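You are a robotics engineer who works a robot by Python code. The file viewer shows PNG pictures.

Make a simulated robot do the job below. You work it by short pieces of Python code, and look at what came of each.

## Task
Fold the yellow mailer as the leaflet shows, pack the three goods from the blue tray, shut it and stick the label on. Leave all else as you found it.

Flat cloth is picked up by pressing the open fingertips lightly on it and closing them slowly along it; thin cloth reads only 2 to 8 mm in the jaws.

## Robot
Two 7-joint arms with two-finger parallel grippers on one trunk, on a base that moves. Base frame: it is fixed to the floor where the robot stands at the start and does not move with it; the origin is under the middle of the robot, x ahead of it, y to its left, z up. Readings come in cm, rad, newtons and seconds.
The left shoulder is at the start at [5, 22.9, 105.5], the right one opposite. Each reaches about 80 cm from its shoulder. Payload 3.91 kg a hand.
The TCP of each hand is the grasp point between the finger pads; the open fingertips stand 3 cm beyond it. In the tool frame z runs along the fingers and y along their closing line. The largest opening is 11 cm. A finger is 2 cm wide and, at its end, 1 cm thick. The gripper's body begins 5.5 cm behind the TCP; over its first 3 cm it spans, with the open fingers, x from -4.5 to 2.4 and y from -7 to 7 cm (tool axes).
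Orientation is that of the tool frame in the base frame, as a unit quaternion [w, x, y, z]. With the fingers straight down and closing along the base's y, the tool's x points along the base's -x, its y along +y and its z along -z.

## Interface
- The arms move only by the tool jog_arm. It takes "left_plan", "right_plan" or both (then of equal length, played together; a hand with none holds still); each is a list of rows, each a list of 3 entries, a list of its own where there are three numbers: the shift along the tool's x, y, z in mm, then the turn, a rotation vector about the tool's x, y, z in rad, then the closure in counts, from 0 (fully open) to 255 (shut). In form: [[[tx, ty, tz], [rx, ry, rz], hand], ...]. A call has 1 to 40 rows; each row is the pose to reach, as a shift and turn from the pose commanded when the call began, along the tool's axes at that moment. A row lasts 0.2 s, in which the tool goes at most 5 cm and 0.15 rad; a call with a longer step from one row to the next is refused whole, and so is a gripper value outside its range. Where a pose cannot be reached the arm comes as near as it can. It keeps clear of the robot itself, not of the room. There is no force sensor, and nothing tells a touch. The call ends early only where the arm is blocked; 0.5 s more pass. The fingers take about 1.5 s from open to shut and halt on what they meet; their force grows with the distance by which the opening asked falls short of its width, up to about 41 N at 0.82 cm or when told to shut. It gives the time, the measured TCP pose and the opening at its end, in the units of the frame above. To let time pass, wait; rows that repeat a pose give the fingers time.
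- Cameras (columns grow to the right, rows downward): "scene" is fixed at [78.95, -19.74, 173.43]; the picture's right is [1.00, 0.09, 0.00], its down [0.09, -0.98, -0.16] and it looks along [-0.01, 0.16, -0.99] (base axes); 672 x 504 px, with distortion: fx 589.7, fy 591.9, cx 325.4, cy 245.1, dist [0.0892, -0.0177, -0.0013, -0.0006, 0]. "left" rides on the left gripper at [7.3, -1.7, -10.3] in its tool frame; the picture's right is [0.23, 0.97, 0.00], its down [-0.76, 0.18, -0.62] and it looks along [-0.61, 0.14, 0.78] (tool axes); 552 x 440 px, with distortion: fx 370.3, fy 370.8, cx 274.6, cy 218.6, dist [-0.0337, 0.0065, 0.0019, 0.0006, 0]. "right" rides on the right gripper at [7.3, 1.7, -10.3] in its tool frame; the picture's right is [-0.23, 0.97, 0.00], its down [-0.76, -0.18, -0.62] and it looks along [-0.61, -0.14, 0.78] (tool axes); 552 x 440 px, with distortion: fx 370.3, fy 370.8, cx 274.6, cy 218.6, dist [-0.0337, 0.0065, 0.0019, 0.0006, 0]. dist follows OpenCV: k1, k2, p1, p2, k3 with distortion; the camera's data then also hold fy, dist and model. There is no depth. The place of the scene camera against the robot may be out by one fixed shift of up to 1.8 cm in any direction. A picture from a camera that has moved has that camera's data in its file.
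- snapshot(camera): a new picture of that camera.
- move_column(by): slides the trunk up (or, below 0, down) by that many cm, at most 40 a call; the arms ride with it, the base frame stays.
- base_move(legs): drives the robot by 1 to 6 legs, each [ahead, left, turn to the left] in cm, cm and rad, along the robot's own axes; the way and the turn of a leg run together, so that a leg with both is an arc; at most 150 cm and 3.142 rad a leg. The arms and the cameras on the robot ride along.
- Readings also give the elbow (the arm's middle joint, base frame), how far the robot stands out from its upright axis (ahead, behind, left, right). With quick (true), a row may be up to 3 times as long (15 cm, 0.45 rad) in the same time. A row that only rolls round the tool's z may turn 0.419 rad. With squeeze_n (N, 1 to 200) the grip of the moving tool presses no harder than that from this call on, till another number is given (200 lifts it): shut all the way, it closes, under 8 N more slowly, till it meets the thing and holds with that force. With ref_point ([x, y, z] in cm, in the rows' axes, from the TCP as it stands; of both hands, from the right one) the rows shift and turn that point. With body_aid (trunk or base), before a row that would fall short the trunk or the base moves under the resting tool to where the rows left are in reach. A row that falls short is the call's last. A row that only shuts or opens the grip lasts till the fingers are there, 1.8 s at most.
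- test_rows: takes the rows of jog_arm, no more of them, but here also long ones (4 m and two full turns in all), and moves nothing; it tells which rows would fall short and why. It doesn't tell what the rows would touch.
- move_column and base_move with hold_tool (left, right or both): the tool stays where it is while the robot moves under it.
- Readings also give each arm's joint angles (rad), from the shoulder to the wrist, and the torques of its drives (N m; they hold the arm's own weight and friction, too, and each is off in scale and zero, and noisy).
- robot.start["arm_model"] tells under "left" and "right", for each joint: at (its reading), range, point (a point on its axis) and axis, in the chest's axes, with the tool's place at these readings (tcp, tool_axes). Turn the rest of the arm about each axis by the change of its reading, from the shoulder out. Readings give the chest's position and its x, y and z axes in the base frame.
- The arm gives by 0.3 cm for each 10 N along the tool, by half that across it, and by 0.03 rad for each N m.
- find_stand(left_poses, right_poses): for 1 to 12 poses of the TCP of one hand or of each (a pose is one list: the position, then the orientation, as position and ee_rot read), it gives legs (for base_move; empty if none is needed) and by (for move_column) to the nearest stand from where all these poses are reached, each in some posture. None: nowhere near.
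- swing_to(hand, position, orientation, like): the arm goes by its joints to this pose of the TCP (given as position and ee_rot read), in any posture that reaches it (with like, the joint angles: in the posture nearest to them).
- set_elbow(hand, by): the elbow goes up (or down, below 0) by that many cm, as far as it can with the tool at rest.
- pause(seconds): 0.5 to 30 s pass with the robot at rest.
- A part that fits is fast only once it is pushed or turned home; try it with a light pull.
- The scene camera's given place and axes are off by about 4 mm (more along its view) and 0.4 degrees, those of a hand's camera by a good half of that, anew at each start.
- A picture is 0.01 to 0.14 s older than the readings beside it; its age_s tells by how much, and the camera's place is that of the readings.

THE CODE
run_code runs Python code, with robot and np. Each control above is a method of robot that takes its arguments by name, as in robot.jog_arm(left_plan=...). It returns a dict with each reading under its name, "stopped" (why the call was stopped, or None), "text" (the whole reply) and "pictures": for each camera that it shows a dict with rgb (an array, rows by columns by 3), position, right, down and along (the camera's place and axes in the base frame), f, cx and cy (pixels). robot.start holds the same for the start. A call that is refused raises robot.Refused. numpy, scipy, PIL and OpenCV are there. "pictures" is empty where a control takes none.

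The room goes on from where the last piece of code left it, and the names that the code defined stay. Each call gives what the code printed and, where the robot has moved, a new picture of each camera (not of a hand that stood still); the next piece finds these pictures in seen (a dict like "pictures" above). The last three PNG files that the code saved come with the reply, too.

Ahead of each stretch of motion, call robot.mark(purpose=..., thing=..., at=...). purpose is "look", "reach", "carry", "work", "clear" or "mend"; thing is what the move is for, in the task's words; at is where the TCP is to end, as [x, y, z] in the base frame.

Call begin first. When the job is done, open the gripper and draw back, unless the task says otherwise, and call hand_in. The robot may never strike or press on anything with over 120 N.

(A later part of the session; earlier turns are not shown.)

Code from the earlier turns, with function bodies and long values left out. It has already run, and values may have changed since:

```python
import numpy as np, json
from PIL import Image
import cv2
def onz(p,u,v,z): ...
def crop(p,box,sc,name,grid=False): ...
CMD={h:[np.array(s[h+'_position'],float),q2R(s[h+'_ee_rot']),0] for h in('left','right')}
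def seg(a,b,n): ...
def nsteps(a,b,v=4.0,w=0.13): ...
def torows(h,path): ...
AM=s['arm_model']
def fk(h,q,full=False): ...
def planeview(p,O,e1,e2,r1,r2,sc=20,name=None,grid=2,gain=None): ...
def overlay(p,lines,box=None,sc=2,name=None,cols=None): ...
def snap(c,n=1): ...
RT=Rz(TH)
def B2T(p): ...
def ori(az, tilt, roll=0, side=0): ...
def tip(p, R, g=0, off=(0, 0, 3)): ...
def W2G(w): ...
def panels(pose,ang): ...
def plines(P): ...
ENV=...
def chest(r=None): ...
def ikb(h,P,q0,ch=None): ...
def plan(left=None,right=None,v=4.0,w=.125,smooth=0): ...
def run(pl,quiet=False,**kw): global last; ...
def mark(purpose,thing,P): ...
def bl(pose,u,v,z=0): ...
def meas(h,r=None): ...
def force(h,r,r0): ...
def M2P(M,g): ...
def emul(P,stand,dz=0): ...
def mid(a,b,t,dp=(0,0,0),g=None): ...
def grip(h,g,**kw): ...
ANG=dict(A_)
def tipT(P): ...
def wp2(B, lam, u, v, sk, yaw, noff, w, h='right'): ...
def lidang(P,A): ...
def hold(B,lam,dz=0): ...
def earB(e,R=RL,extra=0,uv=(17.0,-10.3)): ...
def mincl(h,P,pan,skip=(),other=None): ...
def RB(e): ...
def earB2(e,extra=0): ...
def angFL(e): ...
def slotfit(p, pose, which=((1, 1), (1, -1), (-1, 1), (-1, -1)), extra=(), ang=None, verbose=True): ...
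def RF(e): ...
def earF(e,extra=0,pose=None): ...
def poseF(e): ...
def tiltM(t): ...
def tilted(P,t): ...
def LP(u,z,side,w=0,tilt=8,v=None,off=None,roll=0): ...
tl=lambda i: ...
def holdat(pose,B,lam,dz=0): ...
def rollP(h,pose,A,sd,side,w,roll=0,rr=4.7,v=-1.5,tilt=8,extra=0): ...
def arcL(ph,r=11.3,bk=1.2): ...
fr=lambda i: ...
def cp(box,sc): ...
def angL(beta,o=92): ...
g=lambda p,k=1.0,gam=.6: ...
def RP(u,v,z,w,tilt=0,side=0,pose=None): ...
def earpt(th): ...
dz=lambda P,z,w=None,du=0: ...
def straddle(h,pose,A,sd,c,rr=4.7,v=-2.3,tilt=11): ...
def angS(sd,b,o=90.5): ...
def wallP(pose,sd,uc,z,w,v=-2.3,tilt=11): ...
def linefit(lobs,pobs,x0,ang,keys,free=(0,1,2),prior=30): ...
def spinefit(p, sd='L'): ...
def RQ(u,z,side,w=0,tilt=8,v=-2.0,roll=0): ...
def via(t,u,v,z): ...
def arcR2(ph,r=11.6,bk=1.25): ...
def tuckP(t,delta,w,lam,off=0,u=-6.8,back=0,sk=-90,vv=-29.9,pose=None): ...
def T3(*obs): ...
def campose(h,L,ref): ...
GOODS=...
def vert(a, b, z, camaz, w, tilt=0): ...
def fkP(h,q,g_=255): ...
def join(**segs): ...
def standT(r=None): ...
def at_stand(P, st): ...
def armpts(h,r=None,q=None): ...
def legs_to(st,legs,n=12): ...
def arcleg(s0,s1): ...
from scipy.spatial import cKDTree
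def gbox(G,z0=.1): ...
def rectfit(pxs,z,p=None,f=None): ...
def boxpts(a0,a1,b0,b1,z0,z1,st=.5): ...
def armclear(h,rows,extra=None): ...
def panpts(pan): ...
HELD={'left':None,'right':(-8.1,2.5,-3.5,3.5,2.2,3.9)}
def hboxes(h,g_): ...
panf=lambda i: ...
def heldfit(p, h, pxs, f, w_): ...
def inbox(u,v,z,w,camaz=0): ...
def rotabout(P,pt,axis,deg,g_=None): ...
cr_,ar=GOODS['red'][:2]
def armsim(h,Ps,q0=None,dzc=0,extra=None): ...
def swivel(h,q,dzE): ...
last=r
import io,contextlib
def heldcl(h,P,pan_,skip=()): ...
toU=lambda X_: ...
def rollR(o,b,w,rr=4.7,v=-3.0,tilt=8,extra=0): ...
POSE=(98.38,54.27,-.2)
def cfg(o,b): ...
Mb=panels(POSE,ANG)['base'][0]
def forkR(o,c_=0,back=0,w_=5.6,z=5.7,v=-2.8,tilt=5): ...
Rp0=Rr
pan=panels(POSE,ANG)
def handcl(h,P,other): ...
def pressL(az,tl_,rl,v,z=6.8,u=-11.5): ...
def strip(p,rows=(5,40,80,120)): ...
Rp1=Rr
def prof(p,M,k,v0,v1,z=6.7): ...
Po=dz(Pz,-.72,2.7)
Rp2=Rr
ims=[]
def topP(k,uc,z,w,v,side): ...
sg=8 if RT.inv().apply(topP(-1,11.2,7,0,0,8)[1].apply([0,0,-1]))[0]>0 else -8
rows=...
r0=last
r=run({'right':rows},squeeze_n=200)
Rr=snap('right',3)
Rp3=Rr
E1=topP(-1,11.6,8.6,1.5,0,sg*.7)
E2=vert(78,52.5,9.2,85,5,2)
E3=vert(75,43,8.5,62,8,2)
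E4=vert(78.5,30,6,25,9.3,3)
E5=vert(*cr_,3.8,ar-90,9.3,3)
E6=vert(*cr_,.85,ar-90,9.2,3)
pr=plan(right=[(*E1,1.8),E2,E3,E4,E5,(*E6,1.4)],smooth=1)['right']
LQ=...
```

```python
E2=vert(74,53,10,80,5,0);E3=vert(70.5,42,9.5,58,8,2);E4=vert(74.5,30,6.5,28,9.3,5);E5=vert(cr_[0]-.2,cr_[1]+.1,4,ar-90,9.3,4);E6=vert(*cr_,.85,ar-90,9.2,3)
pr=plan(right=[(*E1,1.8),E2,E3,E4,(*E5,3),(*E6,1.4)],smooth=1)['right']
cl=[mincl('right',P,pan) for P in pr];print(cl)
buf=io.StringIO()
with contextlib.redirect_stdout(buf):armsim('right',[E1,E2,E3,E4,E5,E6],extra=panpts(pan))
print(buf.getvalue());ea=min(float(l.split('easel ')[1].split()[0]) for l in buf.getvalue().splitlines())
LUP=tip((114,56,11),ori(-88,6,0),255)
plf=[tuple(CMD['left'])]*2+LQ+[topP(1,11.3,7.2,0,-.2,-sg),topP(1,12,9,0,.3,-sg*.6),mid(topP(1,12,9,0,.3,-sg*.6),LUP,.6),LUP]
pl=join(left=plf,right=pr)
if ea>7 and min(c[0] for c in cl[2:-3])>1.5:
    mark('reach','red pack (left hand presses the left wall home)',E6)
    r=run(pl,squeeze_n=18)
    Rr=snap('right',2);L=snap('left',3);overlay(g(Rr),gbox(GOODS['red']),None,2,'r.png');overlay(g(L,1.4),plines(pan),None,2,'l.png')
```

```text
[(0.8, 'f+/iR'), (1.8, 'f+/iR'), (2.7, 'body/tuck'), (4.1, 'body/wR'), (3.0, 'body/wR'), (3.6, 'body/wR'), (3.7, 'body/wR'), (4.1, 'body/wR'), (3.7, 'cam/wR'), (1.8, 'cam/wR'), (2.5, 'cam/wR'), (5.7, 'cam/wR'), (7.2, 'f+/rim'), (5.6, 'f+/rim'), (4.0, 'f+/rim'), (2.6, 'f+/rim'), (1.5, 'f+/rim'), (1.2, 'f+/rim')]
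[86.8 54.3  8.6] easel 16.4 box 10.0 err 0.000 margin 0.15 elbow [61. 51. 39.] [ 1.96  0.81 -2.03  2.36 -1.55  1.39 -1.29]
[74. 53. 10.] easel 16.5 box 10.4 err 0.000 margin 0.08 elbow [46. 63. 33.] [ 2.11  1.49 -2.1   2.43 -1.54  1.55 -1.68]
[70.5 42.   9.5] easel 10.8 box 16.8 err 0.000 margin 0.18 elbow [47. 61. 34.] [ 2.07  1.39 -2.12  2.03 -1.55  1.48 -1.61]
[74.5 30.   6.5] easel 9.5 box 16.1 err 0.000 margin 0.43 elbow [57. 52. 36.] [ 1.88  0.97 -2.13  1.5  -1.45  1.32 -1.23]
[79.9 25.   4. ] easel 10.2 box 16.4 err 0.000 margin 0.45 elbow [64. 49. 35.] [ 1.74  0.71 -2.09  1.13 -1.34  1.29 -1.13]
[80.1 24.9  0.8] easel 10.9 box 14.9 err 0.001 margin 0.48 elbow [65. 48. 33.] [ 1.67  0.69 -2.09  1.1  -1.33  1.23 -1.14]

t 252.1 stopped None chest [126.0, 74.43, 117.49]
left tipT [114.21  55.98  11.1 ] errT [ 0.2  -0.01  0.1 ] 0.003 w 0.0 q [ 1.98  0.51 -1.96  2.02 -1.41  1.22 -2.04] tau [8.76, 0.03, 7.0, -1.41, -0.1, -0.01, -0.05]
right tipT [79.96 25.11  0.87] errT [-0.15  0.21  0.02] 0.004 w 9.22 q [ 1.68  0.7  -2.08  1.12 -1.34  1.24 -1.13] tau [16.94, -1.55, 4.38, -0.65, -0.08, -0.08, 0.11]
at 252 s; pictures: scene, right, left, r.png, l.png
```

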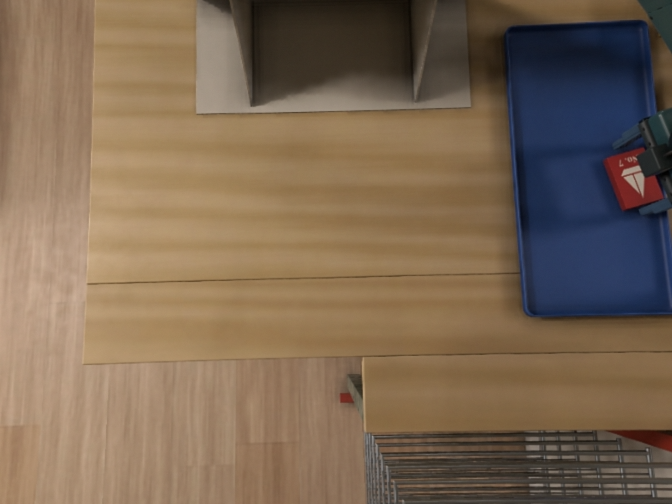

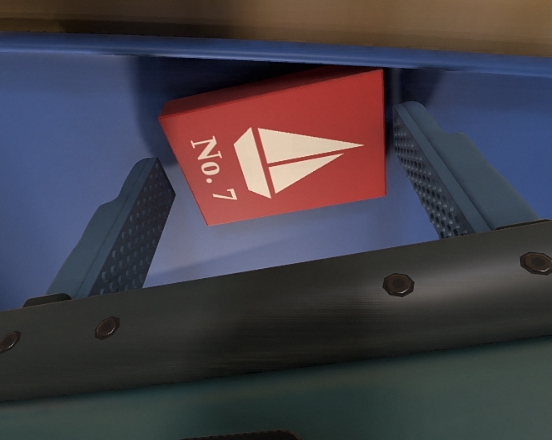

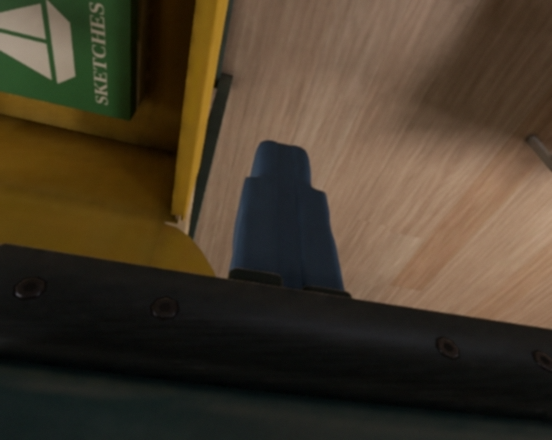

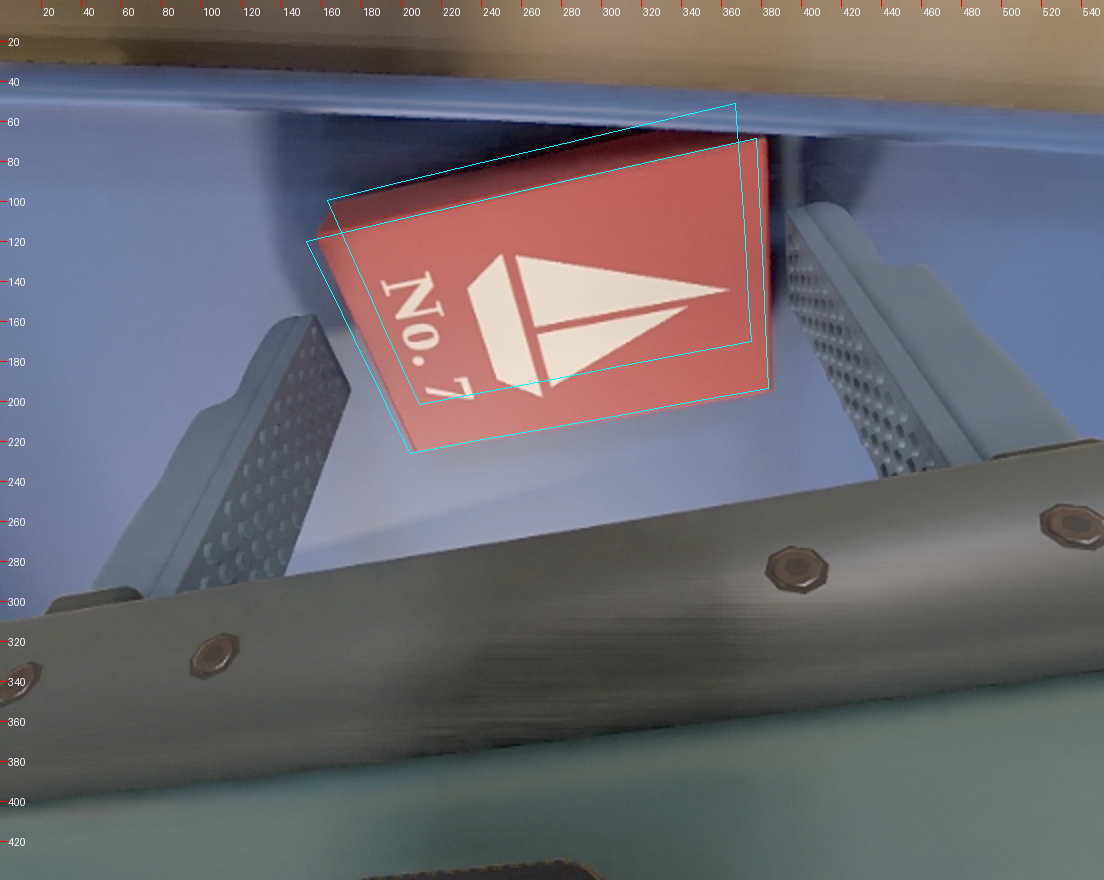

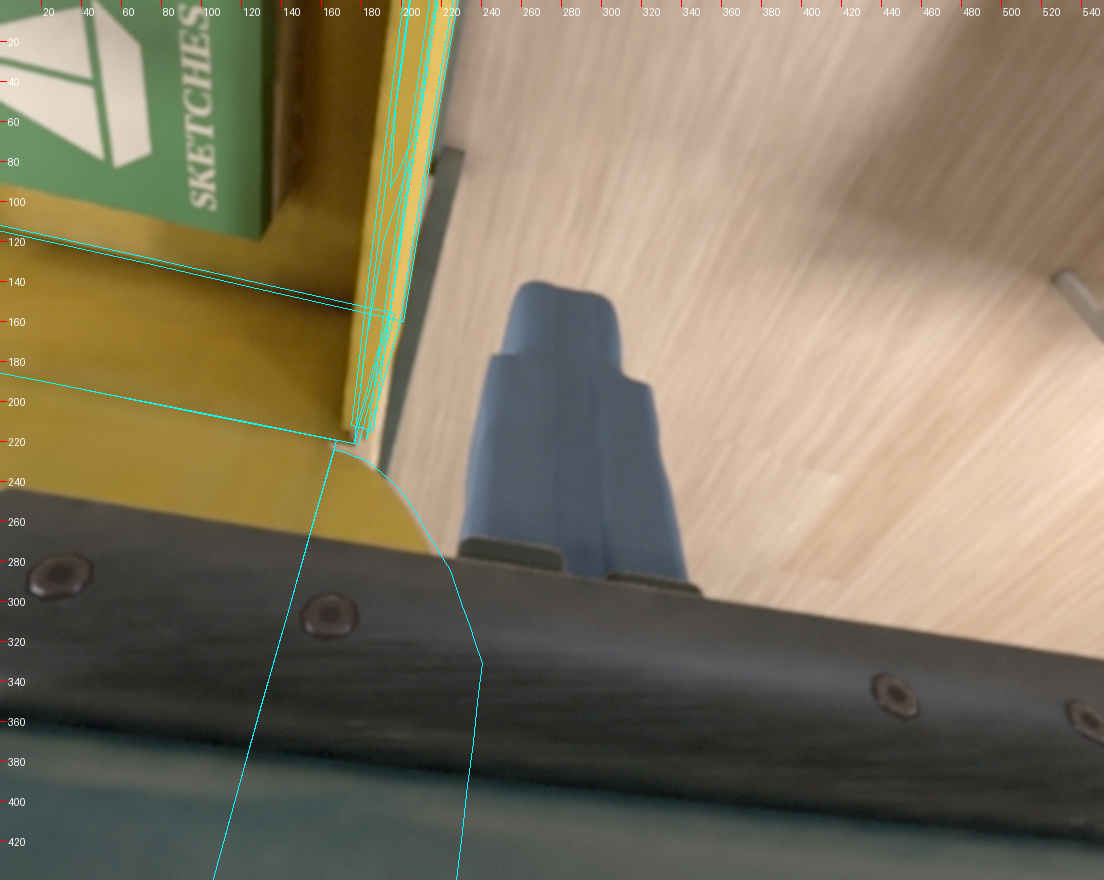

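```python
E7=(E6[0]+.2*E6[1].apply([0,1,0]),E6[1],255)
r=run({'right':[E7]},quiet=True);r=grip('right',255) if r['right_width']>8.05 else r;print(r['right_width'])
Rr=snap('right',2);m=meas('right')
overlay(g(Rr),[],None,2,'r.png')
c_=np.array(sum(gbox((tuple(np.array(cr_)+[.05,-.1]),ar,7.95,5.4,1.55),.1),[]))
HP={'right':(m[1].inv().apply(np.vstack([np.linspace(c_[i],c_[i+1],15) for i in(0,1,2,3,5,6,7,8)])-m[0]))};print(HP['right'].min(0).round(2),HP['right'].max(0).round(2))
HELD['right']=(-1,1,-3.98,3.98,2.2,3.2)
H1=vert(cr_[0]-.6,cr_[1]+.3,3.8,ar-90,0,3);H2=vert(72,37,9,8,0,2);H3=vert(72.5,49.5,11.8,3,0,0);H4=vert(79,55,11.6,3,0,2);H5=vert(88,56.6,10.4,1,0,3);H6=inbox(-6.8,1.6,8.6,0);H7=inbox(-6.75,.7,4.5,0);H8=inbox(-6.7,.1,2,0);H9=inbox(-6.7,0,.8,0)
H6,H7,H8,H9=[vert(*tipT(P)[:3],-.2,0,3) for P in(H6,H7,H8,H9)]
pl=plan(right=[(*H1,2),H2,H3,H4,H5,(*H6,2.6),(*H7,2.2),(*H8,1.8),(*H9,.9)],smooth=1)
for P in pl['right']:print(tipT(P),mincl('right',P,pan),heldcl('right',P,pan),handcl('right',P,CMD['left'])[0])
q_=armsim('right',[H1,H2,H3,H4,H5,H6,H9],extra=panpts(pan))
```

```text
7.94
[-2.6  -3.98  2.14] [2.87 3.98 3.86]
[79.6 25.3  2.6] (2.3, 'f+/rim') (0.7, 'rim') 29.8
[78.5 26.8  4.3] (4.2, 'f+/rim') (2.6, 'rim') 29.4
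[76.8 29.5  5.7] (6.5, 'f+/rim') (4.9, 'rim') 29.0
[74.9 32.5  7. ] (7.4, 'body/wR') (7.3, 'rim') 28.7
[73.2 35.6  8.3] (6.9, 'cam/wR') (9, '') 28.6
[72.3 39.   9.4] (4.5, 'cam/wR') (7.9, 'wR') 28.0
[72.2 42.7 10.3] (3.4, 'cam/wR') (7.2, 'wR') 26.9
[72.5 46.4 11.1] (4.1, 'cam/wR') (6.5, 'wR') 25.9
[73.6 49.7 11.6] (4.3, 'cam/tuck') (5.3, 'wR') 24.4
[75.9 52.4 11.7] (3.1, 'cam/tuck') (4.4, 'wR') 21.7
[79.  54.4 11.5] (3.7, 'cam/tuck') (5.0, 'wR') 18.3
[82.5 55.6 11.1] (3.6, 'body/tuck') (4.1, 'oR') 14.7
[86.  56.1 10.6] (2.4, 'body/tuck') (3.4, 'iR') 11.1
[88.9 56.2  9.8] (2.6, 'body/tuck') (2.6, 'iR') 8.0
[90.8 55.9  8.5] (2.4, 'f-/F') (1.9, 'iR') 6.1
[91.5 55.5  6.8] (1.7, 'f-/F') (1.9, 'sR') 5.5
[91.6 55.1  4.8] (1.9, 'f-/F') (1.5, 'goods') 5.4
[91.7 54.7  3.1] (1.9, 'f-b/F') (1.0, 'goods') 5.4
[91.7 54.4  1.8] (1.5, 'held/base') (1.0, 'goods') 5.6
[91.7 54.3  0.8] (0.6, 'held/base') (0.1, 'base') 6.0
[79.5 25.2  3.8] easel 10.8 box 15.8 err 0.001 margin 0.49 elbow [63. 49. 34.] [ 1.74  0.74 -2.08  1.16 -1.34  1.29 -1.12]
[72. 37.  9.] easel 9.6 box 16.8 err 0.000 margin 0.42 elbow [51. 57. 36.] [ 2.04  1.21 -2.15  1.81 -1.47  1.42 -0.8 ]
[72.5 49.5 11.8] easel 10.5 box 16.7 err 0.000 margin 0.21 elbow [46. 63. 33.] [ 2.19  1.49 -2.11  2.3  -1.48  1.6  -0.46]
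[79.  55.  11.6] easel 17.0 box 14.8 err 0.000 margin 0.04 elbow [50. 58. 37.] [ 2.16  1.23 -2.1   2.47 -1.43  1.48 -0.08]
[88.  56.6 10.4] easel 18.0 box 11.5 err 0.000 margin 0.06 elbow [61. 51. 41.] [ 2.05  0.79 -2.03  2.37 -1.39  1.32  0.24]
[91.6 55.9  8.6] easel 18.0 box 9.8 err 0.000 margin 0.19 elbow [65. 49. 41.] [ 1.98  0.65 -2.03  2.27 -1.42  1.27  0.3 ]
[91.7 54.3  0.8] easel 15.1 box 5.6 err 0.000 margin 0.27 elbow [67. 48. 37.] [ 1.82  0.61 -2.15  2.17 -1.63  1.15  0.31]
at 253 s; pictures: scene, right, r.png
```

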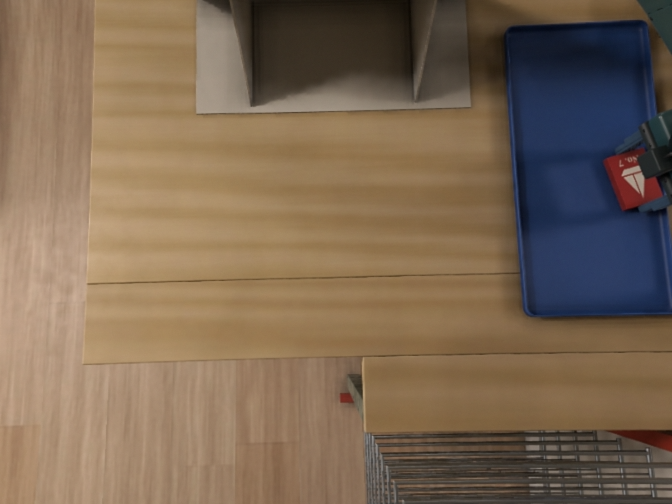

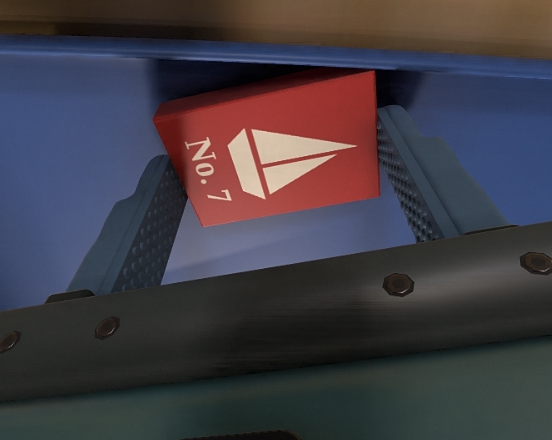

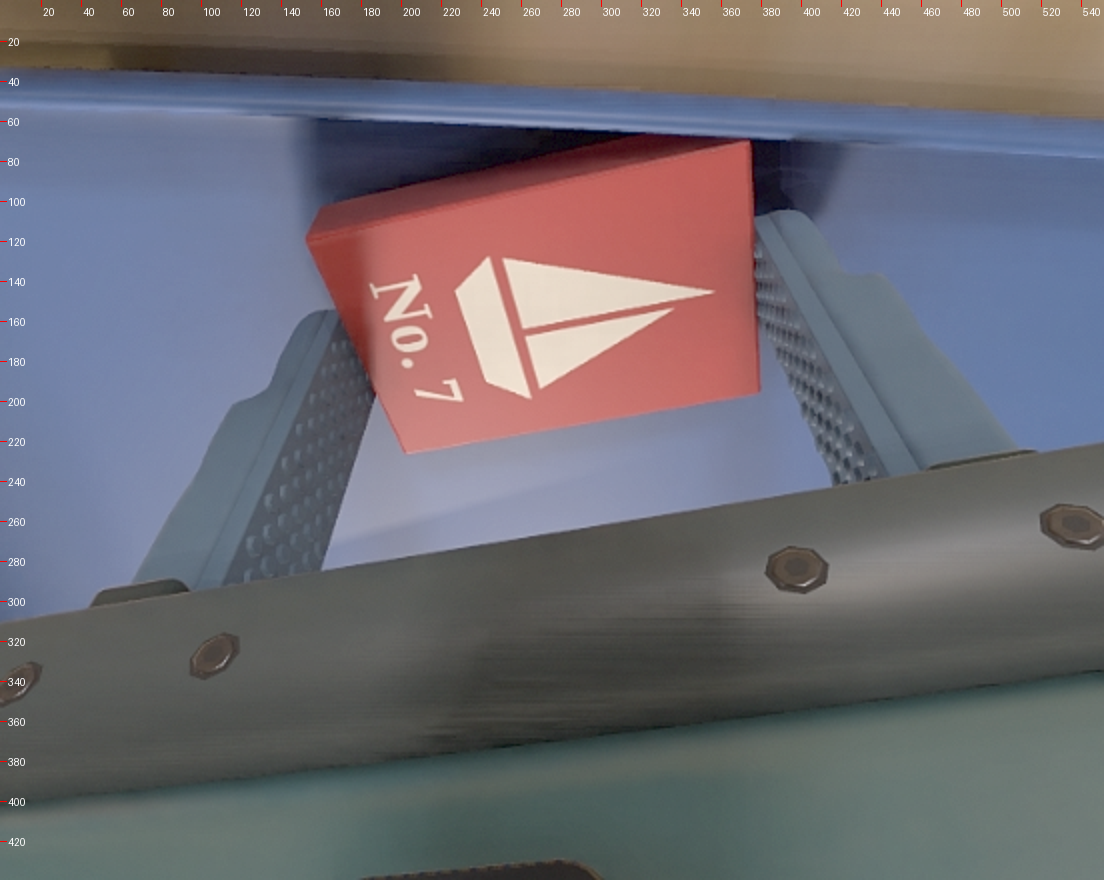

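```python
mark('carry','red pack into the mailer',H9)
r=run(pl)
Rr=snap('right',4);overlay(g(Rr,1.3),plines(pan),None,2,'r.png');crop(g(Rr,1.8,.7),(140,150,440,300),4,'z.png',20);Rred=Rr
```

```text
t 257.6 stopped None chest [126.12, 74.51, 117.51]
left tipT [114.2   55.96  11.11] errT [ 0.2  -0.03  0.11] 0.003 w 0.0 q [ 1.98  0.51 -1.96  2.02 -1.42  1.21 -2.04] tau [8.39, -0.16, 7.17, -2.2, -0.1, -0.04, -0.02]
right tipT [91.64 54.53  0.76] errT [-0.08  0.22 -0.04] 0.005 w 7.94 q [ 1.8   0.62 -2.14  2.18 -1.64  1.16  0.31] tau [11.35, -2.51, 4.05, 0.46, -0.21, -0.2, 0.03]
at 258 s; pictures: scene, right, r.png, z.png
```

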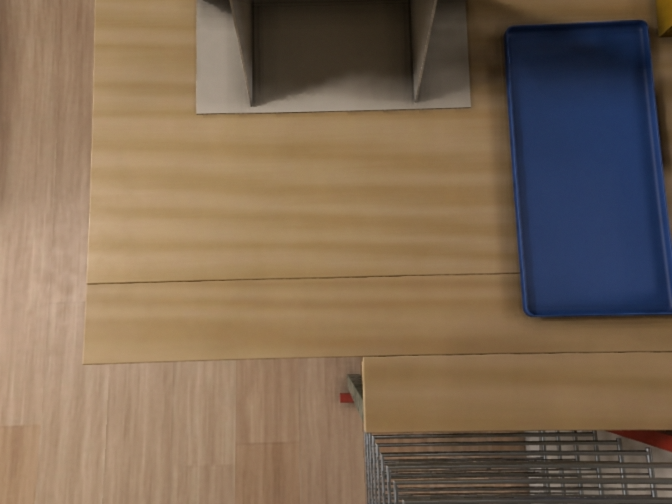

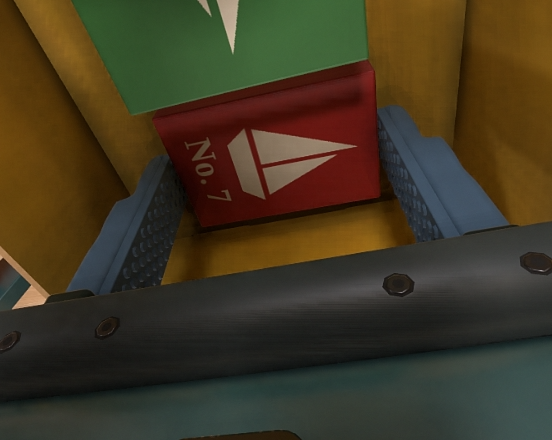

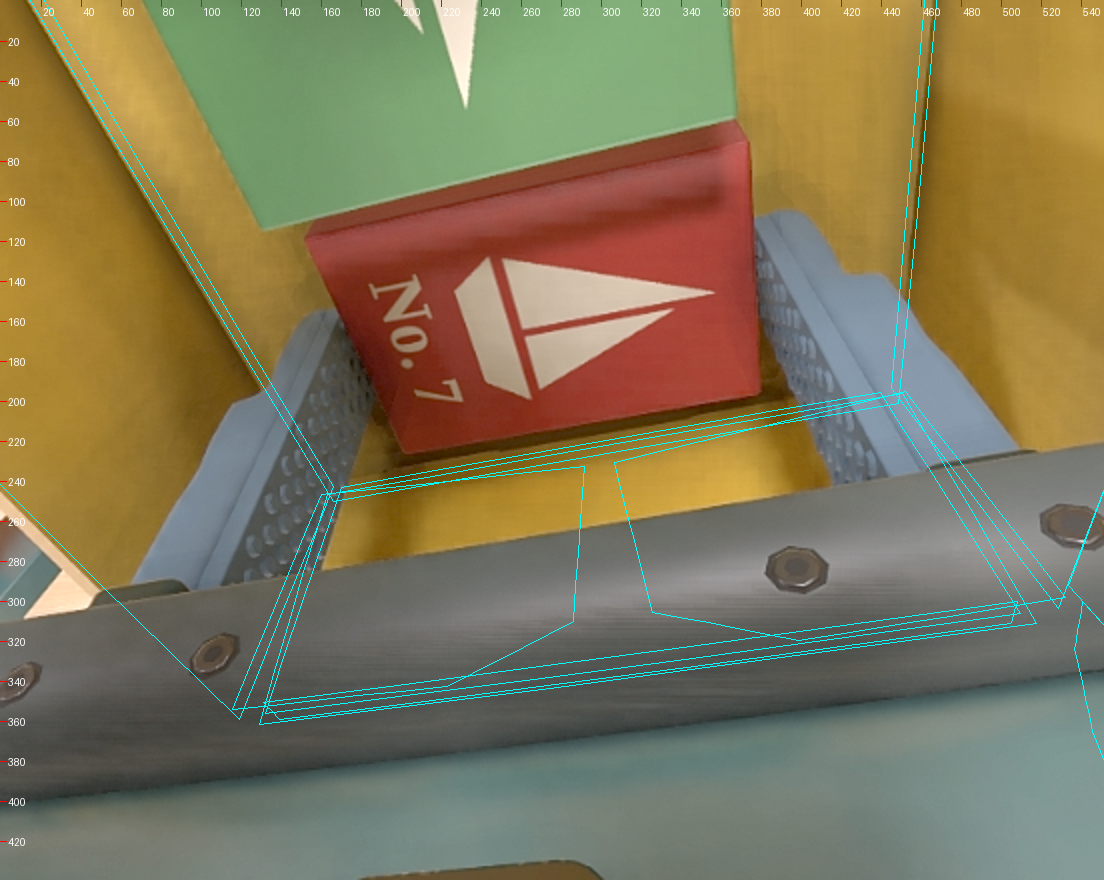

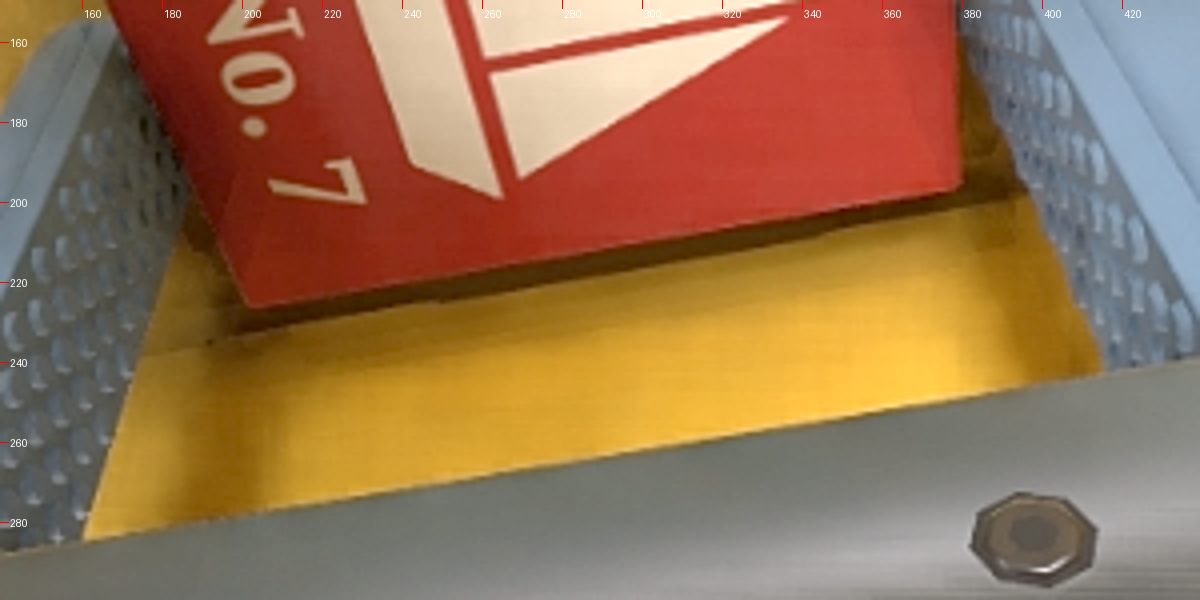

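```python
HELD['right']=None
ENV['goods']=np.vstack([boxpts(95.2,106.1,50.9,58.3,0,3.05),boxpts(89.1,94.5,50.5,58.5,0,1.5)])
def angW(w_,phi,t=None,B=None):
    B=ANG['B'] if B is None else B;return {**ANG,'B':B,'lid':phi+90-B,'wL':w_,'wR':w_,'tuck':ANG['tuck'] if t is None else t}
def wingP(k,w_,phi,lead=0,op=.8,back=0,al=55,s0=10.8,d0=2.1,n0=-.1,pose=None,B=None):
    M=panels(pose or POSE,angW(w_,phi,B=B))['wL' if k>0 else 'wR'][0];sh=np.array([0,-1.,0]);dh=np.array([k,0.,0]);ca,sa=np.cos(np.radians(al)),np.sin(np.radians(al))
    z=-(ca*sh+sa*dh);x_=sa*sh-ca*dh;G=np.eye(4);G[:3,:3]=np.array([x_,np.cross(z,x_),z]).T;G[:3,3]=np.array([k*(10.85+d0),-13.95-s0,n0])-(3+back)*z
    P=M2P(M@G,W2G(op) if op>0 else 255)
    return rotabout(P,(M@[k*(10.85+3.4),-25,n0,1])[:3],M[:3,:3]@[0,-k,0],lead)
phi0=ANG['lid']+ANG['B']-90;print(phi0)
SEQ=[(0,phi0,0,3,4.5,55),(0,phi0,0,3,0,55),(0,phi0,9,.8,0,55),(30,phi0,9,.8,0,55),(60,-5,9,.8,0,55),(80,3,6,.8,0,53),(94,12,3,.8,0,51),(94,32,3,.8,0,46),(93,54,3,.8,0,40),(90,54,0,1.6,6.5,40)]
for w_,ph,ld,op,bk,al in SEQ:
    pn=panels(POSE,angW(w_,ph));o=''
    for h,k in(('left',1),('right',-1)):
        P=wingP(k,w_,ph,ld,op,bk,al);o+=' | %s wr%s %s'%(tipT(P),B2T(P[0]-19*P[1].apply([0,0,1])).round(),mincl(h,P,pn,skip=('wL','wR')))
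    print(w_,round(ph),o,handcl('left',wingP(1,w_,ph,ld,op,bk,al),wingP(-1,w_,ph,ld,op,bk,al)))
```

```text
-10.200000000000003
0 -10  | [115.   43.8  19.5] wr[133.  42.  32.] (5.4, 'f+/lid') | [81.7 44.  19.5] wr[64. 42. 32.] (3.6, 'wrist/easel') (32.1, 'f+')
0 -10  | [111.3  44.3  17. ] wr[129.  42.  29.] (2.1, 'f+/lid') | [85.4 44.4 17. ] wr[67. 42. 29.] (2.1, 'f-/lid') (24.8, 'f+')
0 -10  | [111.3  44.1  17. ] wr[129.  45.  30.] (1.5, 'f+/lid') | [85.4 44.2 17. ] wr[68. 45. 30.] (1.5, 'f-/lid') (24.3, 'f+')
30 -10  | [111.1  45.2  17.2] wr[125.  54.  32.] (1.4, 'f+/lid') | [85.6 45.3 17.2] wr[72. 54. 32.] (1.4, 'f-/lid') (22.8, 'f+')
60 -5  | [110.4  47.   17.3] wr[117.  63.  31.] (1.4, 'f+/lid') | [86.3 47.1 17.3] wr[80. 63. 31.] (1.4, 'f-/lid') (16.5, 'body')
80 3  | [109.7  48.8  17. ] wr[111.  67.  29.] (1.3, 'f+/lid') | [87.1 48.9 17. ] wr[86. 67. 29.] (1.3, 'f-/lid') (11.0, 'body')
94 12  | [109.1  50.5  16.5] wr[107.  70.  27.] (1.2, 'f+/lid') | [87.6 50.6 16.5] wr[90. 70. 27.] (1.2, 'f-/lid') (5.8, 'body')
94 32  | [109.1  53.7  14.4] wr[107.  75.  19.] (0.9, 'body/tuck') | [87.7 53.8 14.4] wr[90. 75. 19.] (0.9, 'body/tuck') (5.9, 'body')
93 54  | [109.1  56.2  11. ] wr[108.  78.  10.] (0.7, 'body/tuck') | [87.6 56.2 11. ] wr[89. 78. 10.] (0.7, 'body/tuck') (6.6, 'body')
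90 54  | [109.2  62.6  10.6] wr[109.  85.   9.] (1.6, 'f+/tuck') | [87.6 62.7 10.6] wr[88. 85.  9.] (1.6, 'f-/tuck') (9.2, 'body')
at 258 s; pictures: none, as the robot has not moved
```

```python
def chest_at(st,dzc=0):
    c,Rc=chest();P=at_stand((c,Rc,0),st);return (P[0]+[0,0,dzc],P[1])
def simseq(h,P0,Ps,st,dzc=0,q0=None,verbose=False):
    ch=chest_at(st,dzc);q=np.array(last[h+'_joint angles']) if q0 is None else q0;rg=np.array(AM[h]['range']);a=P0;q,e=ikb(h,P0,q,ch);EM=0;MM=9;JJ=0;Tr=cKDTree(ENV['easel']);EA=99;W6=9
    for P in Ps:
        for X_ in seg(a,P,nsteps(a,P,3,.1)):
            q2,e=ikb(h,X_,q,ch);JJ=max(JJ,np.abs(q2-q).max());q=q2;EM=max(EM,e);MM=min(MM,np.minimum(q-rg[:,0],rg[:,1]-q).min());W6=min(W6,abs(q[5]))
            pts=fk(h,q,True)[2];K=ch[0]+ch[1].apply(pts[[1,3,5]]);EA=min(EA,Tr.query(np.vstack([np.linspace(K[0],K[1],6),np.linspace(K[1],K[2],8)]))[0].min())
        a=P
        if verbose:print(h,tipT(P),q.round(2),'elbow',B2T(K[1]).round(),round(e,3))
    return 'err %.3f margin %.2f jump %.2f q6 %.2f easel %.1f'%(EM,MM,JJ,W6,EA),q
RUP=vert(91.5,56,10.5,0,4,3);LUP2=vert(116,55,13,125,2.5,5)
for B_ in(100,103,106):
  for dzc in(0,-7):
    st=(98.4,B_,-90)
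    for h,k,P0 in(('left',1,LUP2),('right',-1,RUP)):
        P0=at_stand(P0,st);P0=(P0[0]+[0,0,dzc],P0[1],P0[2])
        print(B_,dzc,h,simseq(h,P0,[wingP(k,w_,ph,ld,op,bk,al) for w_,ph,ld,op,bk,al in SEQ[:-1]]+[wingP(k,90,54,0,1.6,5,40)],st,dzc)[0])
st=(98.4,103,-90);simseq('right',at_stand(RUP,st),[wingP(-1,*s_) for s_ in SEQ],st,0,verbose=True);simseq('left',at_stand(LUP2,st),[wingP(1,*s_) for s_ in SEQ],st,0,verbose=True)
```

```text
100 0 left err 0.276 margin 0.03 jump 0.66 q6 0.19 easel 53.0
100 0 right err 0.271 margin 0.03 jump 0.38 q6 0.40 easel 8.1
code8:28: RuntimeWarning: divide by zero encountered in scalar divide
  dq*=min(1,.3/np.abs(dq).max());q=np.clip(q+dq,rg[:,0]+.03,rg[:,1]-.03)
100 -7 left err 0.155 margin 0.03 jump 0.44 q6 0.30 easel 52.4
100 -7 right err 0.147 margin 0.03 jump 0.31 q6 0.58 easel 8.1
103 0 left err 0.229 margin 0.03 jump 0.73 q6 0.18 easel 52.6
103 0 right err 0.221 margin 0.03 jump 0.41 q6 0.34 easel 8.1
103 -7 left err 0.135 margin 0.03 jump 0.47 q6 0.29 easel 53.2
103 -7 right err 0.131 margin 0.03 jump 0.28 q6 0.55 easel 8.1
106 0 left err 0.196 margin 0.03 jump 0.75 q6 0.16 easel 52.4
106 0 right err 0.185 margin 0.03 jump 0.47 q6 0.31 easel 8.1
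106 -7 left err 0.097 margin 0.03 jump 0.45 q6 0.27 easel 53.9
106 -7 right err 0.086 margin 0.03 jump 0.46 q6 0.51 easel 8.1
right [81.7 44.  19.5] [ 1.59  0.61 -1.58  0.83 -0.59  1.5  -1.29] elbow [59. 72. 32.] 0.001
right [85.4 44.4 17. ] [ 1.55  0.59 -1.59  0.92 -0.6   1.38 -1.27] elbow [60. 71. 31.] 0.0
right [85.4 44.2 17. ] [ 1.57  0.69 -1.62  1.12 -0.65  1.18 -1.11] elbow [57. 73. 31.] 0.0
right [85.6 45.3 17.2] [ 1.85  0.86 -1.94  1.67 -1.06  0.58 -0.27] elbow [53. 77. 36.] 0.0
right [86.3 47.1 17.3] [ 2.09  0.74 -2.2   2.03 -2.27  0.69  1.38] elbow [56. 77. 42.] 0.0
right [87.1 48.9 17. ] [ 2.    0.6  -2.12  2.14 -2.49  1.16  1.82] elbow [59. 74. 41.] 0.0
right [87.6 50.6 16.5] [ 1.92  0.46 -2.1   2.17 -2.59  1.48  2.09] elbow [63. 71. 40.] 0.0
right [87.7 53.8 14.4] [ 1.96  0.2  -2.42  2.26 -2.82  1.73  2.56] elbow [70. 69. 41.] 0.001
right [87.6 56.2 11. ] [ 1.83 -0.04 -2.54  2.15 -2.83  1.98  2.76] elbow [77. 68. 38.] 0.135
right [87.6 62.7 10.6] [ 1.89 -0.05 -2.54  2.32 -2.83  1.98  2.72] elbow [78. 68. 39.] 0.246
left [115.   43.8  19.5] [ 1.67  0.6  -1.78  0.8  -0.43  1.48 -1.37] elbow [137.  71.  33.] 0.002
left [111.3  44.3  17. ] [ 1.63  0.59 -1.79  0.91 -0.43  1.36 -1.35] elbow [137.  71.  32.] 0.002
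left [111.3  44.1  17. ] [ 1.68  0.68 -1.83  1.1  -0.47  1.15 -1.2 ] elbow [139.  73.  33.] 0.0
left [111.1  45.2  17.2] [ 2.02  0.81 -2.19  1.66 -0.79  0.49 -0.46] elbow [142.  77.  40.] 0.0
left [110.4  47.   17.3] [ 2.16  0.72 -2.28  2.03 -2.27  0.63  1.42] elbow [140.  77.  44.] 0.0
left [109.7  48.8  17. ] [ 2.06  0.59 -2.18  2.15 -2.49  1.11  1.85] elbow [137.  74.  43.] 0.0
left [109.1  50.5  16.5] [ 1.97  0.46 -2.15  2.18 -2.58  1.44  2.12] elbow [133.  71.  41.] 0.0
left [109.1  53.7  14.4] [ 1.99  0.19 -2.46  2.27 -2.82  1.71  2.6 ] elbow [126.  69.  42.] 0.001
left [109.1  56.2  11. ] [ 1.84 -0.02 -2.54  2.16 -2.83  1.98  2.76] elbow [119.  68.  38.] 0.146
left [109.2  62.6  10.6] [ 1.89 -0.04 -2.54  2.34 -2.83  1.98  2.72] elbow [119.  68.  40.] 0.253
at 258 s; pictures: none, as the robot has not moved
```

```python
for B_ in(101,105):
  for dzc in(-8,-14,-20):
   for dE in(0,-12,-22):
    st=(98.4,B_,-90);o=''
    for h,k,P0 in(('left',1,LUP2),('right',-1,RUP)):
        P0=at_stand(P0,st);q0=swivel(h,last[h+'_joint angles'],dE) if dE else None
        o+=' | '+simseq(h,P0,[wingP(k,w_,ph,ld,op,bk,al) for w_,ph,ld,op,bk,al in SEQ[:-1]]+[wingP(k,90,54,0,1.6,5,40)],st,dzc,q0)[0]
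    print(B_,dzc,dE,o)
```

```text
101 -8 0  | err 0.127 margin 0.03 jump 0.44 q6 0.31 easel 53.8 | err 0.117 margin 0.03 jump 0.26 q6 0.61 easel 8.1
101 -8 -12  | err 0.127 margin 0.03 jump 0.33 q6 0.96 easel 53.8 | err 0.117 margin 0.03 jump 0.32 q6 1.08 easel 7.9
101 -8 -22  | err 0.127 margin 0.03 jump 0.34 q6 1.14 easel 53.8 | err 0.117 margin 0.03 jump 0.32 q6 1.21 easel 7.8
101 -14 0  | err 0.129 margin 0.03 jump 0.32 q6 0.40 easel 53.8 | err 0.116 margin 0.03 jump 0.21 q6 0.75 easel 8.1
101 -14 -12  | err 0.129 margin 0.03 jump 0.36 q6 1.06 easel 53.8 | err 0.116 margin 0.03 jump 0.39 q6 1.21 easel 7.7
101 -14 -22  | err 0.129 margin 0.03 jump 0.36 q6 1.13 easel 53.8 | err 0.116 margin 0.03 jump 0.39 q6 1.25 easel 7.7
101 -20 0  | err 0.179 margin 0.03 jump 0.23 q6 0.52 easel 52.5 | err 0.165 margin 0.03 jump 0.25 q6 0.88 easel 8.1
101 -20 -12  | err 0.179 margin 0.03 jump 0.28 q6 1.12 easel 52.5 | err 0.165 margin 0.03 jump 0.30 q6 1.26 easel 7.8
101 -20 -22  | err 0.179 margin 0.03 jump 0.28 q6 1.12 easel 52.5 | err 0.165 margin 0.03 jump 0.30 q6 1.26 easel 7.8
105 -8 0  | err 0.091 margin 0.03 jump 0.43 q6 0.30 easel 54.2 | err 0.084 margin 0.03 jump 0.37 q6 0.56 easel 8.1
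105 -8 -12  | err 0.091 margin 0.03 jump 0.36 q6 0.96 easel 54.2 | err 0.084 margin 0.03 jump 0.37 q6 1.07 easel 8.1
105 -8 -22  | err 0.091 margin 0.03 jump 0.36 q6 1.14 easel 54.2 | err 0.084 margin 0.03 jump 0.37 q6 1.19 easel 8.1
105 -14 0  | err 0.042 margin 0.03 jump 0.31 q6 0.40 easel 54.9 | err 0.031 margin 0.03 jump 0.61 q6 0.71 easel 8.1
105 -14 -12  | err 0.042 margin 0.03 jump 0.34 q6 1.06 easel 54.9 | err 0.031 margin 0.03 jump 0.61 q6 1.19 easel 8.1
105 -14 -22  | err 0.042 margin 0.03 jump 0.41 q6 1.13 easel 54.9 | err 0.031 margin 0.03 jump 0.61 q6 1.23 easel 8.1
105 -20 0  | err 1.342 margin 0.03 jump 1.23 q6 0.85 easel 39.0 | err 1.344 margin 0.03 jump 1.00 q6 0.84 easel 8.3
105 -20 -12  | err 1.342 margin 0.03 jump 1.23 q6 0.85 easel 39.0 | err 1.338 margin 0.03 jump 0.72 q6 0.84 easel 8.3
105 -20 -22  | err 1.340 margin 0.03 jump 1.23 q6 0.85 easel 39.0 | err 1.338 margin 0.03 jump 0.72 q6 0.84 easel 8.3
at 258 s; pictures: none, as the robot has not moved
```

```python
def seqW(k,lead0=18,alE=40,phE=52):
    return [wingP(k,0,phi0,lead0,3.6,4,50),wingP(k,0,phi0,lead0,3.6,0,50),wingP(k,5,-2,11,.8,0,52),wingP(k,30,3,9,.8,0,55),wingP(k,60,6,9,.8,0,55),wingP(k,80,9,6,.8,0,53),wingP(k,94,14,3,.8,0,51),wingP(k,94,32,3,.8,0,46),wingP(k,93,phE,1,.8,0,alE),wingP(k,90,phE,-12,2.2,4.5,alE)]
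for B_ in(105,107,109,111):
  for dzc in(-6,-11,-16):
    st=(98.4,B_,-90);o=''
    for h,k,P0 in(('right',-1,RUP),):
        P0=at_stand(P0,st);Ps=seqW(k)
        s1,q1=simseq(h,P0,Ps[:2],st,dzc);s2,q2=simseq(h,Ps[1],Ps[2:7],st,dzc,q1);s3,q3=simseq(h,Ps[6],Ps[7:],st,dzc,q2)
        o+=' | '+s1+' | '+s2[:38]+' | '+s3[:31]+str(q3.round(2))
    print(B_,dzc,o)
```

```text
105 -6  | err 0.001 margin 0.35 jump 0.18 q6 1.20 easel 13.1 | err 0.001 margin 0.30 jump 0.35 q6 0.4 | err 0.141 margin 0.03 jump 0.29[ 2.08 -0.04 -2.54  2.45 -2.83  1.98  2.59]
105 -11  | err 0.001 margin 0.41 jump 0.18 q6 1.28 easel 13.1 | err 0.000 margin 0.38 jump 0.28 q6 0.5 | err 0.097 margin 0.03 jump 0.29[ 2.24 -0.   -2.54  2.48 -2.83  1.87  2.58]
105 -16  | err 0.002 margin 0.42 jump 0.20 q6 1.38 easel 13.1 | err 0.000 margin 0.43 jump 0.24 q6 0.6 | err 0.103 margin 0.03 jump 0.25[ 2.42  0.07 -2.54  2.48 -2.83  1.69  2.55]
107 -6  | err 0.001 margin 0.35 jump 0.20 q6 1.25 easel 13.1 | err 0.002 margin 0.30 jump 0.37 q6 0.4 | err 0.158 margin 0.03 jump 0.30[ 2.1  -0.02 -2.54  2.4  -2.83  1.91  2.56]
107 -11  | err 0.001 margin 0.41 jump 0.21 q6 1.34 easel 13.1 | err 0.000 margin 0.46 jump 0.29 q6 0.5 | err 0.105 margin 0.03 jump 0.30[ 2.27  0.03 -2.54  2.47 -2.83  1.8   2.56]
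107 -16  | err 0.002 margin 0.42 jump 0.24 q6 1.44 easel 13.1 | err 0.000 margin 0.50 jump 0.25 q6 0.6 | err 0.070 margin 0.03 jump 0.28[ 2.45  0.11 -2.54  2.48 -2.83  1.64  2.52]
109 -6  | err 0.001 margin 0.35 jump 0.23 q6 1.26 easel 13.1 | err 0.001 margin 0.31 jump 0.37 q6 0.3 | err 0.174 margin 0.03 jump 0.31[ 2.11 -0.   -2.54  2.34 -2.83  1.83  2.54]
109 -11  | err 0.001 margin 0.41 jump 0.26 q6 1.36 easel 13.1 | err 0.000 margin 0.49 jump 0.31 q6 0.4 | err 0.123 margin 0.03 jump 0.31[ 2.28  0.05 -2.54  2.41 -2.83  1.73  2.53]
109 -16  | err 0.002 margin 0.33 jump 0.37 q6 1.47 easel 13.1 | err 0.001 margin 0.52 jump 0.25 q6 0.5 | err 0.077 margin 0.03 jump 0.31[ 2.46  0.14 -2.54  2.46 -2.83  1.58  2.49]
111 -6  | err 0.001 margin 0.35 jump 0.35 q6 1.28 easel 13.1 | err 0.001 margin 0.32 jump 0.43 q6 0.3 | err 0.188 margin 0.03 jump 0.31[ 2.12  0.01 -2.54  2.28 -2.83  1.76  2.51]
111 -11  | err 0.004 margin 0.10 jump 0.58 q6 1.38 easel 13.1 | err 0.001 margin 0.45 jump 0.34 q6 0.4 | err 0.138 margin 0.03 jump 0.31[ 2.28  0.07 -2.54  2.35 -2.83  1.66  2.5 ]
111 -16  | err 0.056 margin 0.03 jump 0.44 q6 1.48 easel 13.7 | err 0.628 margin 0.03 jump 0.21 q6 1.1 | err 1.134 margin 0.03 jump 1.05[ 1.35 -0.37 -2.54  0.06 -2.83  0.77  2.03]
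at 258 s; pictures: none, as the robot has not moved
```

```python
def multi(h,P,ch,n=24,neg=False):
    rg=np.array(AM[h]['range']);o=[];rn=np.random.default_rng(2)
    for i in range(n):
        q0=np.array([.8,.7,-.9,1.9,-1.2,1.2,0])+rn.normal(0,1,7)*[.6,.4,.7,.2,.8,.4,1.5];q,e=ikb(h,P,np.clip(q0,rg[:,0]+.1,rg[:,1]-.1),ch)
        if e<5e-3 and (q[5]>0 or neg):o.append((round(np.minimum(q-rg[:,0],rg[:,1]-q).min(),2),q.round(2).tolist()))
    return max(o) if o else None
for B_ in(104,108):
  for dzc in(-4,-12):
    st=(98.4,B_,-90);ch=chest_at(st,dzc);Ps=seqW(-1)
    print(B_,dzc,multi('right',Ps[-2],ch),multi('right',Ps[-1],ch))
    rows=[emul(at_stand(RUP,st),st)]+[emul(P,st,dzc) for P in Ps]
    dense=[];a_=tuple(CMD['right'])
    for P in [RUP]+rows[1:]:
        dense+=list(seg(a_,P,3));a_=P
    t_=robot.test_rows(right_plan=torows('right',dense));print(len(dense),t_['text'])
```

```text
104 -4 (np.float64(0.27), [0.78, 0.62, -1.44, 2.25, 2.39, 1.59, 1.51]) (np.float64(0.09), [0.76, 0.8, -1.54, 2.42, 2.34, 1.46, 1.36])
33 right hand would fall short: row 30, 31, 32, 33 (row 30: joint 3, 5 at its end (1 is at the shoulder); short by 1.2 cm and 0.07 rad; another posture of the arm reaches the last pose; with body_aid the robot looks for a place from which the rows are in reach)
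104 -12 (np.float64(0.14), [0.75, 0.54, -1.17, 2.38, 2.53, 1.6, 1.22]) None
33 right hand would fall short: row 32, 33 (row 32: joint 3, 4, 5 at its end (1 is at the shoulder); short by 0.8 cm and 0.052 rad; the last pose is in reach with the trunk moved by 5.0 cm; with body_aid the robot looks for a place from which the rows are in reach)
108 -4 (np.float64(0.38), [0.89, 0.61, -1.47, 2.13, 2.48, 1.53, 1.59]) (np.float64(0.19), [0.83, 0.79, -1.5, 2.32, 2.43, 1.37, 1.4])
33 right hand would fall short: row 29, 30, 31, 32, 33 (row 29: joint 3, 5 at its end (1 is at the shoulder); short by 0.3 cm and 0.017 rad; another posture of the arm reaches the last pose; with body_aid the robot looks for a place from which the rows are in reach)
108 -12 (np.float64(0.26), [0.81, 0.55, -1.14, 2.26, 2.6, 1.51, 1.26]) (np.float64(0.05), [1.02, 0.79, -1.41, 2.46, 2.7, 1.47, 1.27])
33 right hand would fall short: row 31, 32, 33 (row 31: joint 3, 5 at its end (1 is at the shoulder); short by 0.7 cm and 0.052 rad; another posture of the arm reaches the last pose; with body_aid the robot looks for a place from which the rows are in reach)
at 258 s; pictures: scene
```

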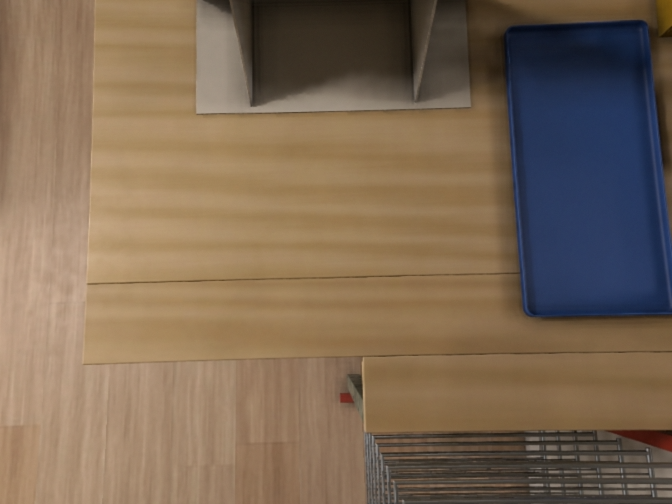

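```python
st=(98.4,106,-90);dzc=-4;Ps=seqW(-1)
qe=np.array(multi('right',Ps[-2],chest_at(st,dzc))[1]);print(qe)
print(simseq('right',Ps[-2],Ps[-3::-1]+[at_stand(RUP,st)],st,dzc,qe,verbose=True))
qe2=swivel('right',qe,-10);print(qe2.round(2))
print(simseq('right',Ps[-2],Ps[-3::-1]+[at_stand(RUP,st)],st,dzc,qe2,verbose=True))
```

```text
[ 0.84  0.62 -1.46  2.19  2.44  1.56  1.55]
right [87.7 53.8 14.4] [ 0.85  0.51 -1.15  2.22  2.83  1.64  1.28] elbow [62. 80.  9.] 0.0
right [87.6 50.9 16.3] [ 0.6   0.06 -0.57  2.1   2.82  1.66  0.59] elbow [75. 82.  2.] 0.0
right [87.1 50.  16.7] [ 0.48 -0.3  -0.21  2.11  2.83  1.54 -0.03] elbow [85. 86.  2.] 0.001
right [86.3 49.1 16.9] [ 0.51 -0.37 -0.16  2.09  2.83  1.6  -0.27] elbow [87. 85.  3.] 0.22
right [85.6 47.8 17.1] [ 1.39 -0.37  1.15  1.28  2.83  1.98 -1.45] elbow [85. 72. 23.] 0.327
right [85.4 45.9 17.2] [ 1.68 -0.37  1.65  1.07  2.31  1.98 -1.81] elbow [85. 72. 30.] 0.098
right [85.3 44.  16.9] [ 1.94 -0.32  2.17  1.04  1.78  1.71 -1.76] elbow [83. 73. 37.] 0.0
right [82.4 44.5 19.6] [ 1.97 -0.27  2.14  1.03  1.75  1.77 -1.76] elbow [82. 73. 38.] 0.001
right [84.6 74.1 10.5] [ 2.64 -0.37  2.54  2.31  0.98  1.01 -2.41] elbow [85. 86. 52.] 0.553
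('err 0.553 margin 0.03 jump 1.22 q6 1.01 easel 11.5', array([ 2.64187015, -0.37143   ,  2.53563   ,  2.31001351,  0.97736464,
        1.0067409 , -2.40664858]))
[ 0.29  0.42 -0.89  2.19  2.26  1.18  1.17]
right [87.7 53.8 14.4] [ 0.47  0.27 -0.77  2.22  2.63  1.46  0.88] elbow [68. 86.  1.] 0.0
right [87.6 50.9 16.3] [ 0.61  0.07 -0.58  2.1   2.83  1.67  0.61] elbow [74. 82.  3.] 0.0
right [87.1 50.  16.7] [ 0.48 -0.3  -0.21  2.11  2.83  1.54 -0.03] elbow [85. 86.  2.] 0.001
right [86.3 49.1 16.9] [ 0.51 -0.37 -0.16  2.09  2.83  1.6  -0.27] elbow [87. 85.  3.] 0.22
right [85.6 47.8 17.1] [ 1.39 -0.37  1.15  1.28  2.83  1.98 -1.45] elbow [85. 72. 23.] 0.327
right [85.4 45.9 17.2] [ 1.68 -0.37  1.65  1.07  2.31  1.98 -1.81] elbow [85. 72. 30.] 0.098
right [85.3 44.  16.9] [ 1.94 -0.32  2.17  1.04  1.78  1.71 -1.76] elbow [83. 73. 37.] 0.0
right [82.4 44.5 19.6] [ 1.97 -0.27  2.14  1.03  1.75  1.77 -1.76] elbow [82. 73. 38.] 0.001
right [84.6 74.1 10.5] [ 2.64 -0.37  2.54  2.31  0.98  1.01 -2.41] elbow [85. 86. 52.] 0.553
('err 0.553 margin 0.03 jump 1.22 q6 1.01 easel 11.5', array([ 2.64187015, -0.37143   ,  2.53563   ,  2.31001351,  0.97736464,
        1.0067409 , -2.40664858]))
at 258 s; pictures: none, as the robot has not moved
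```

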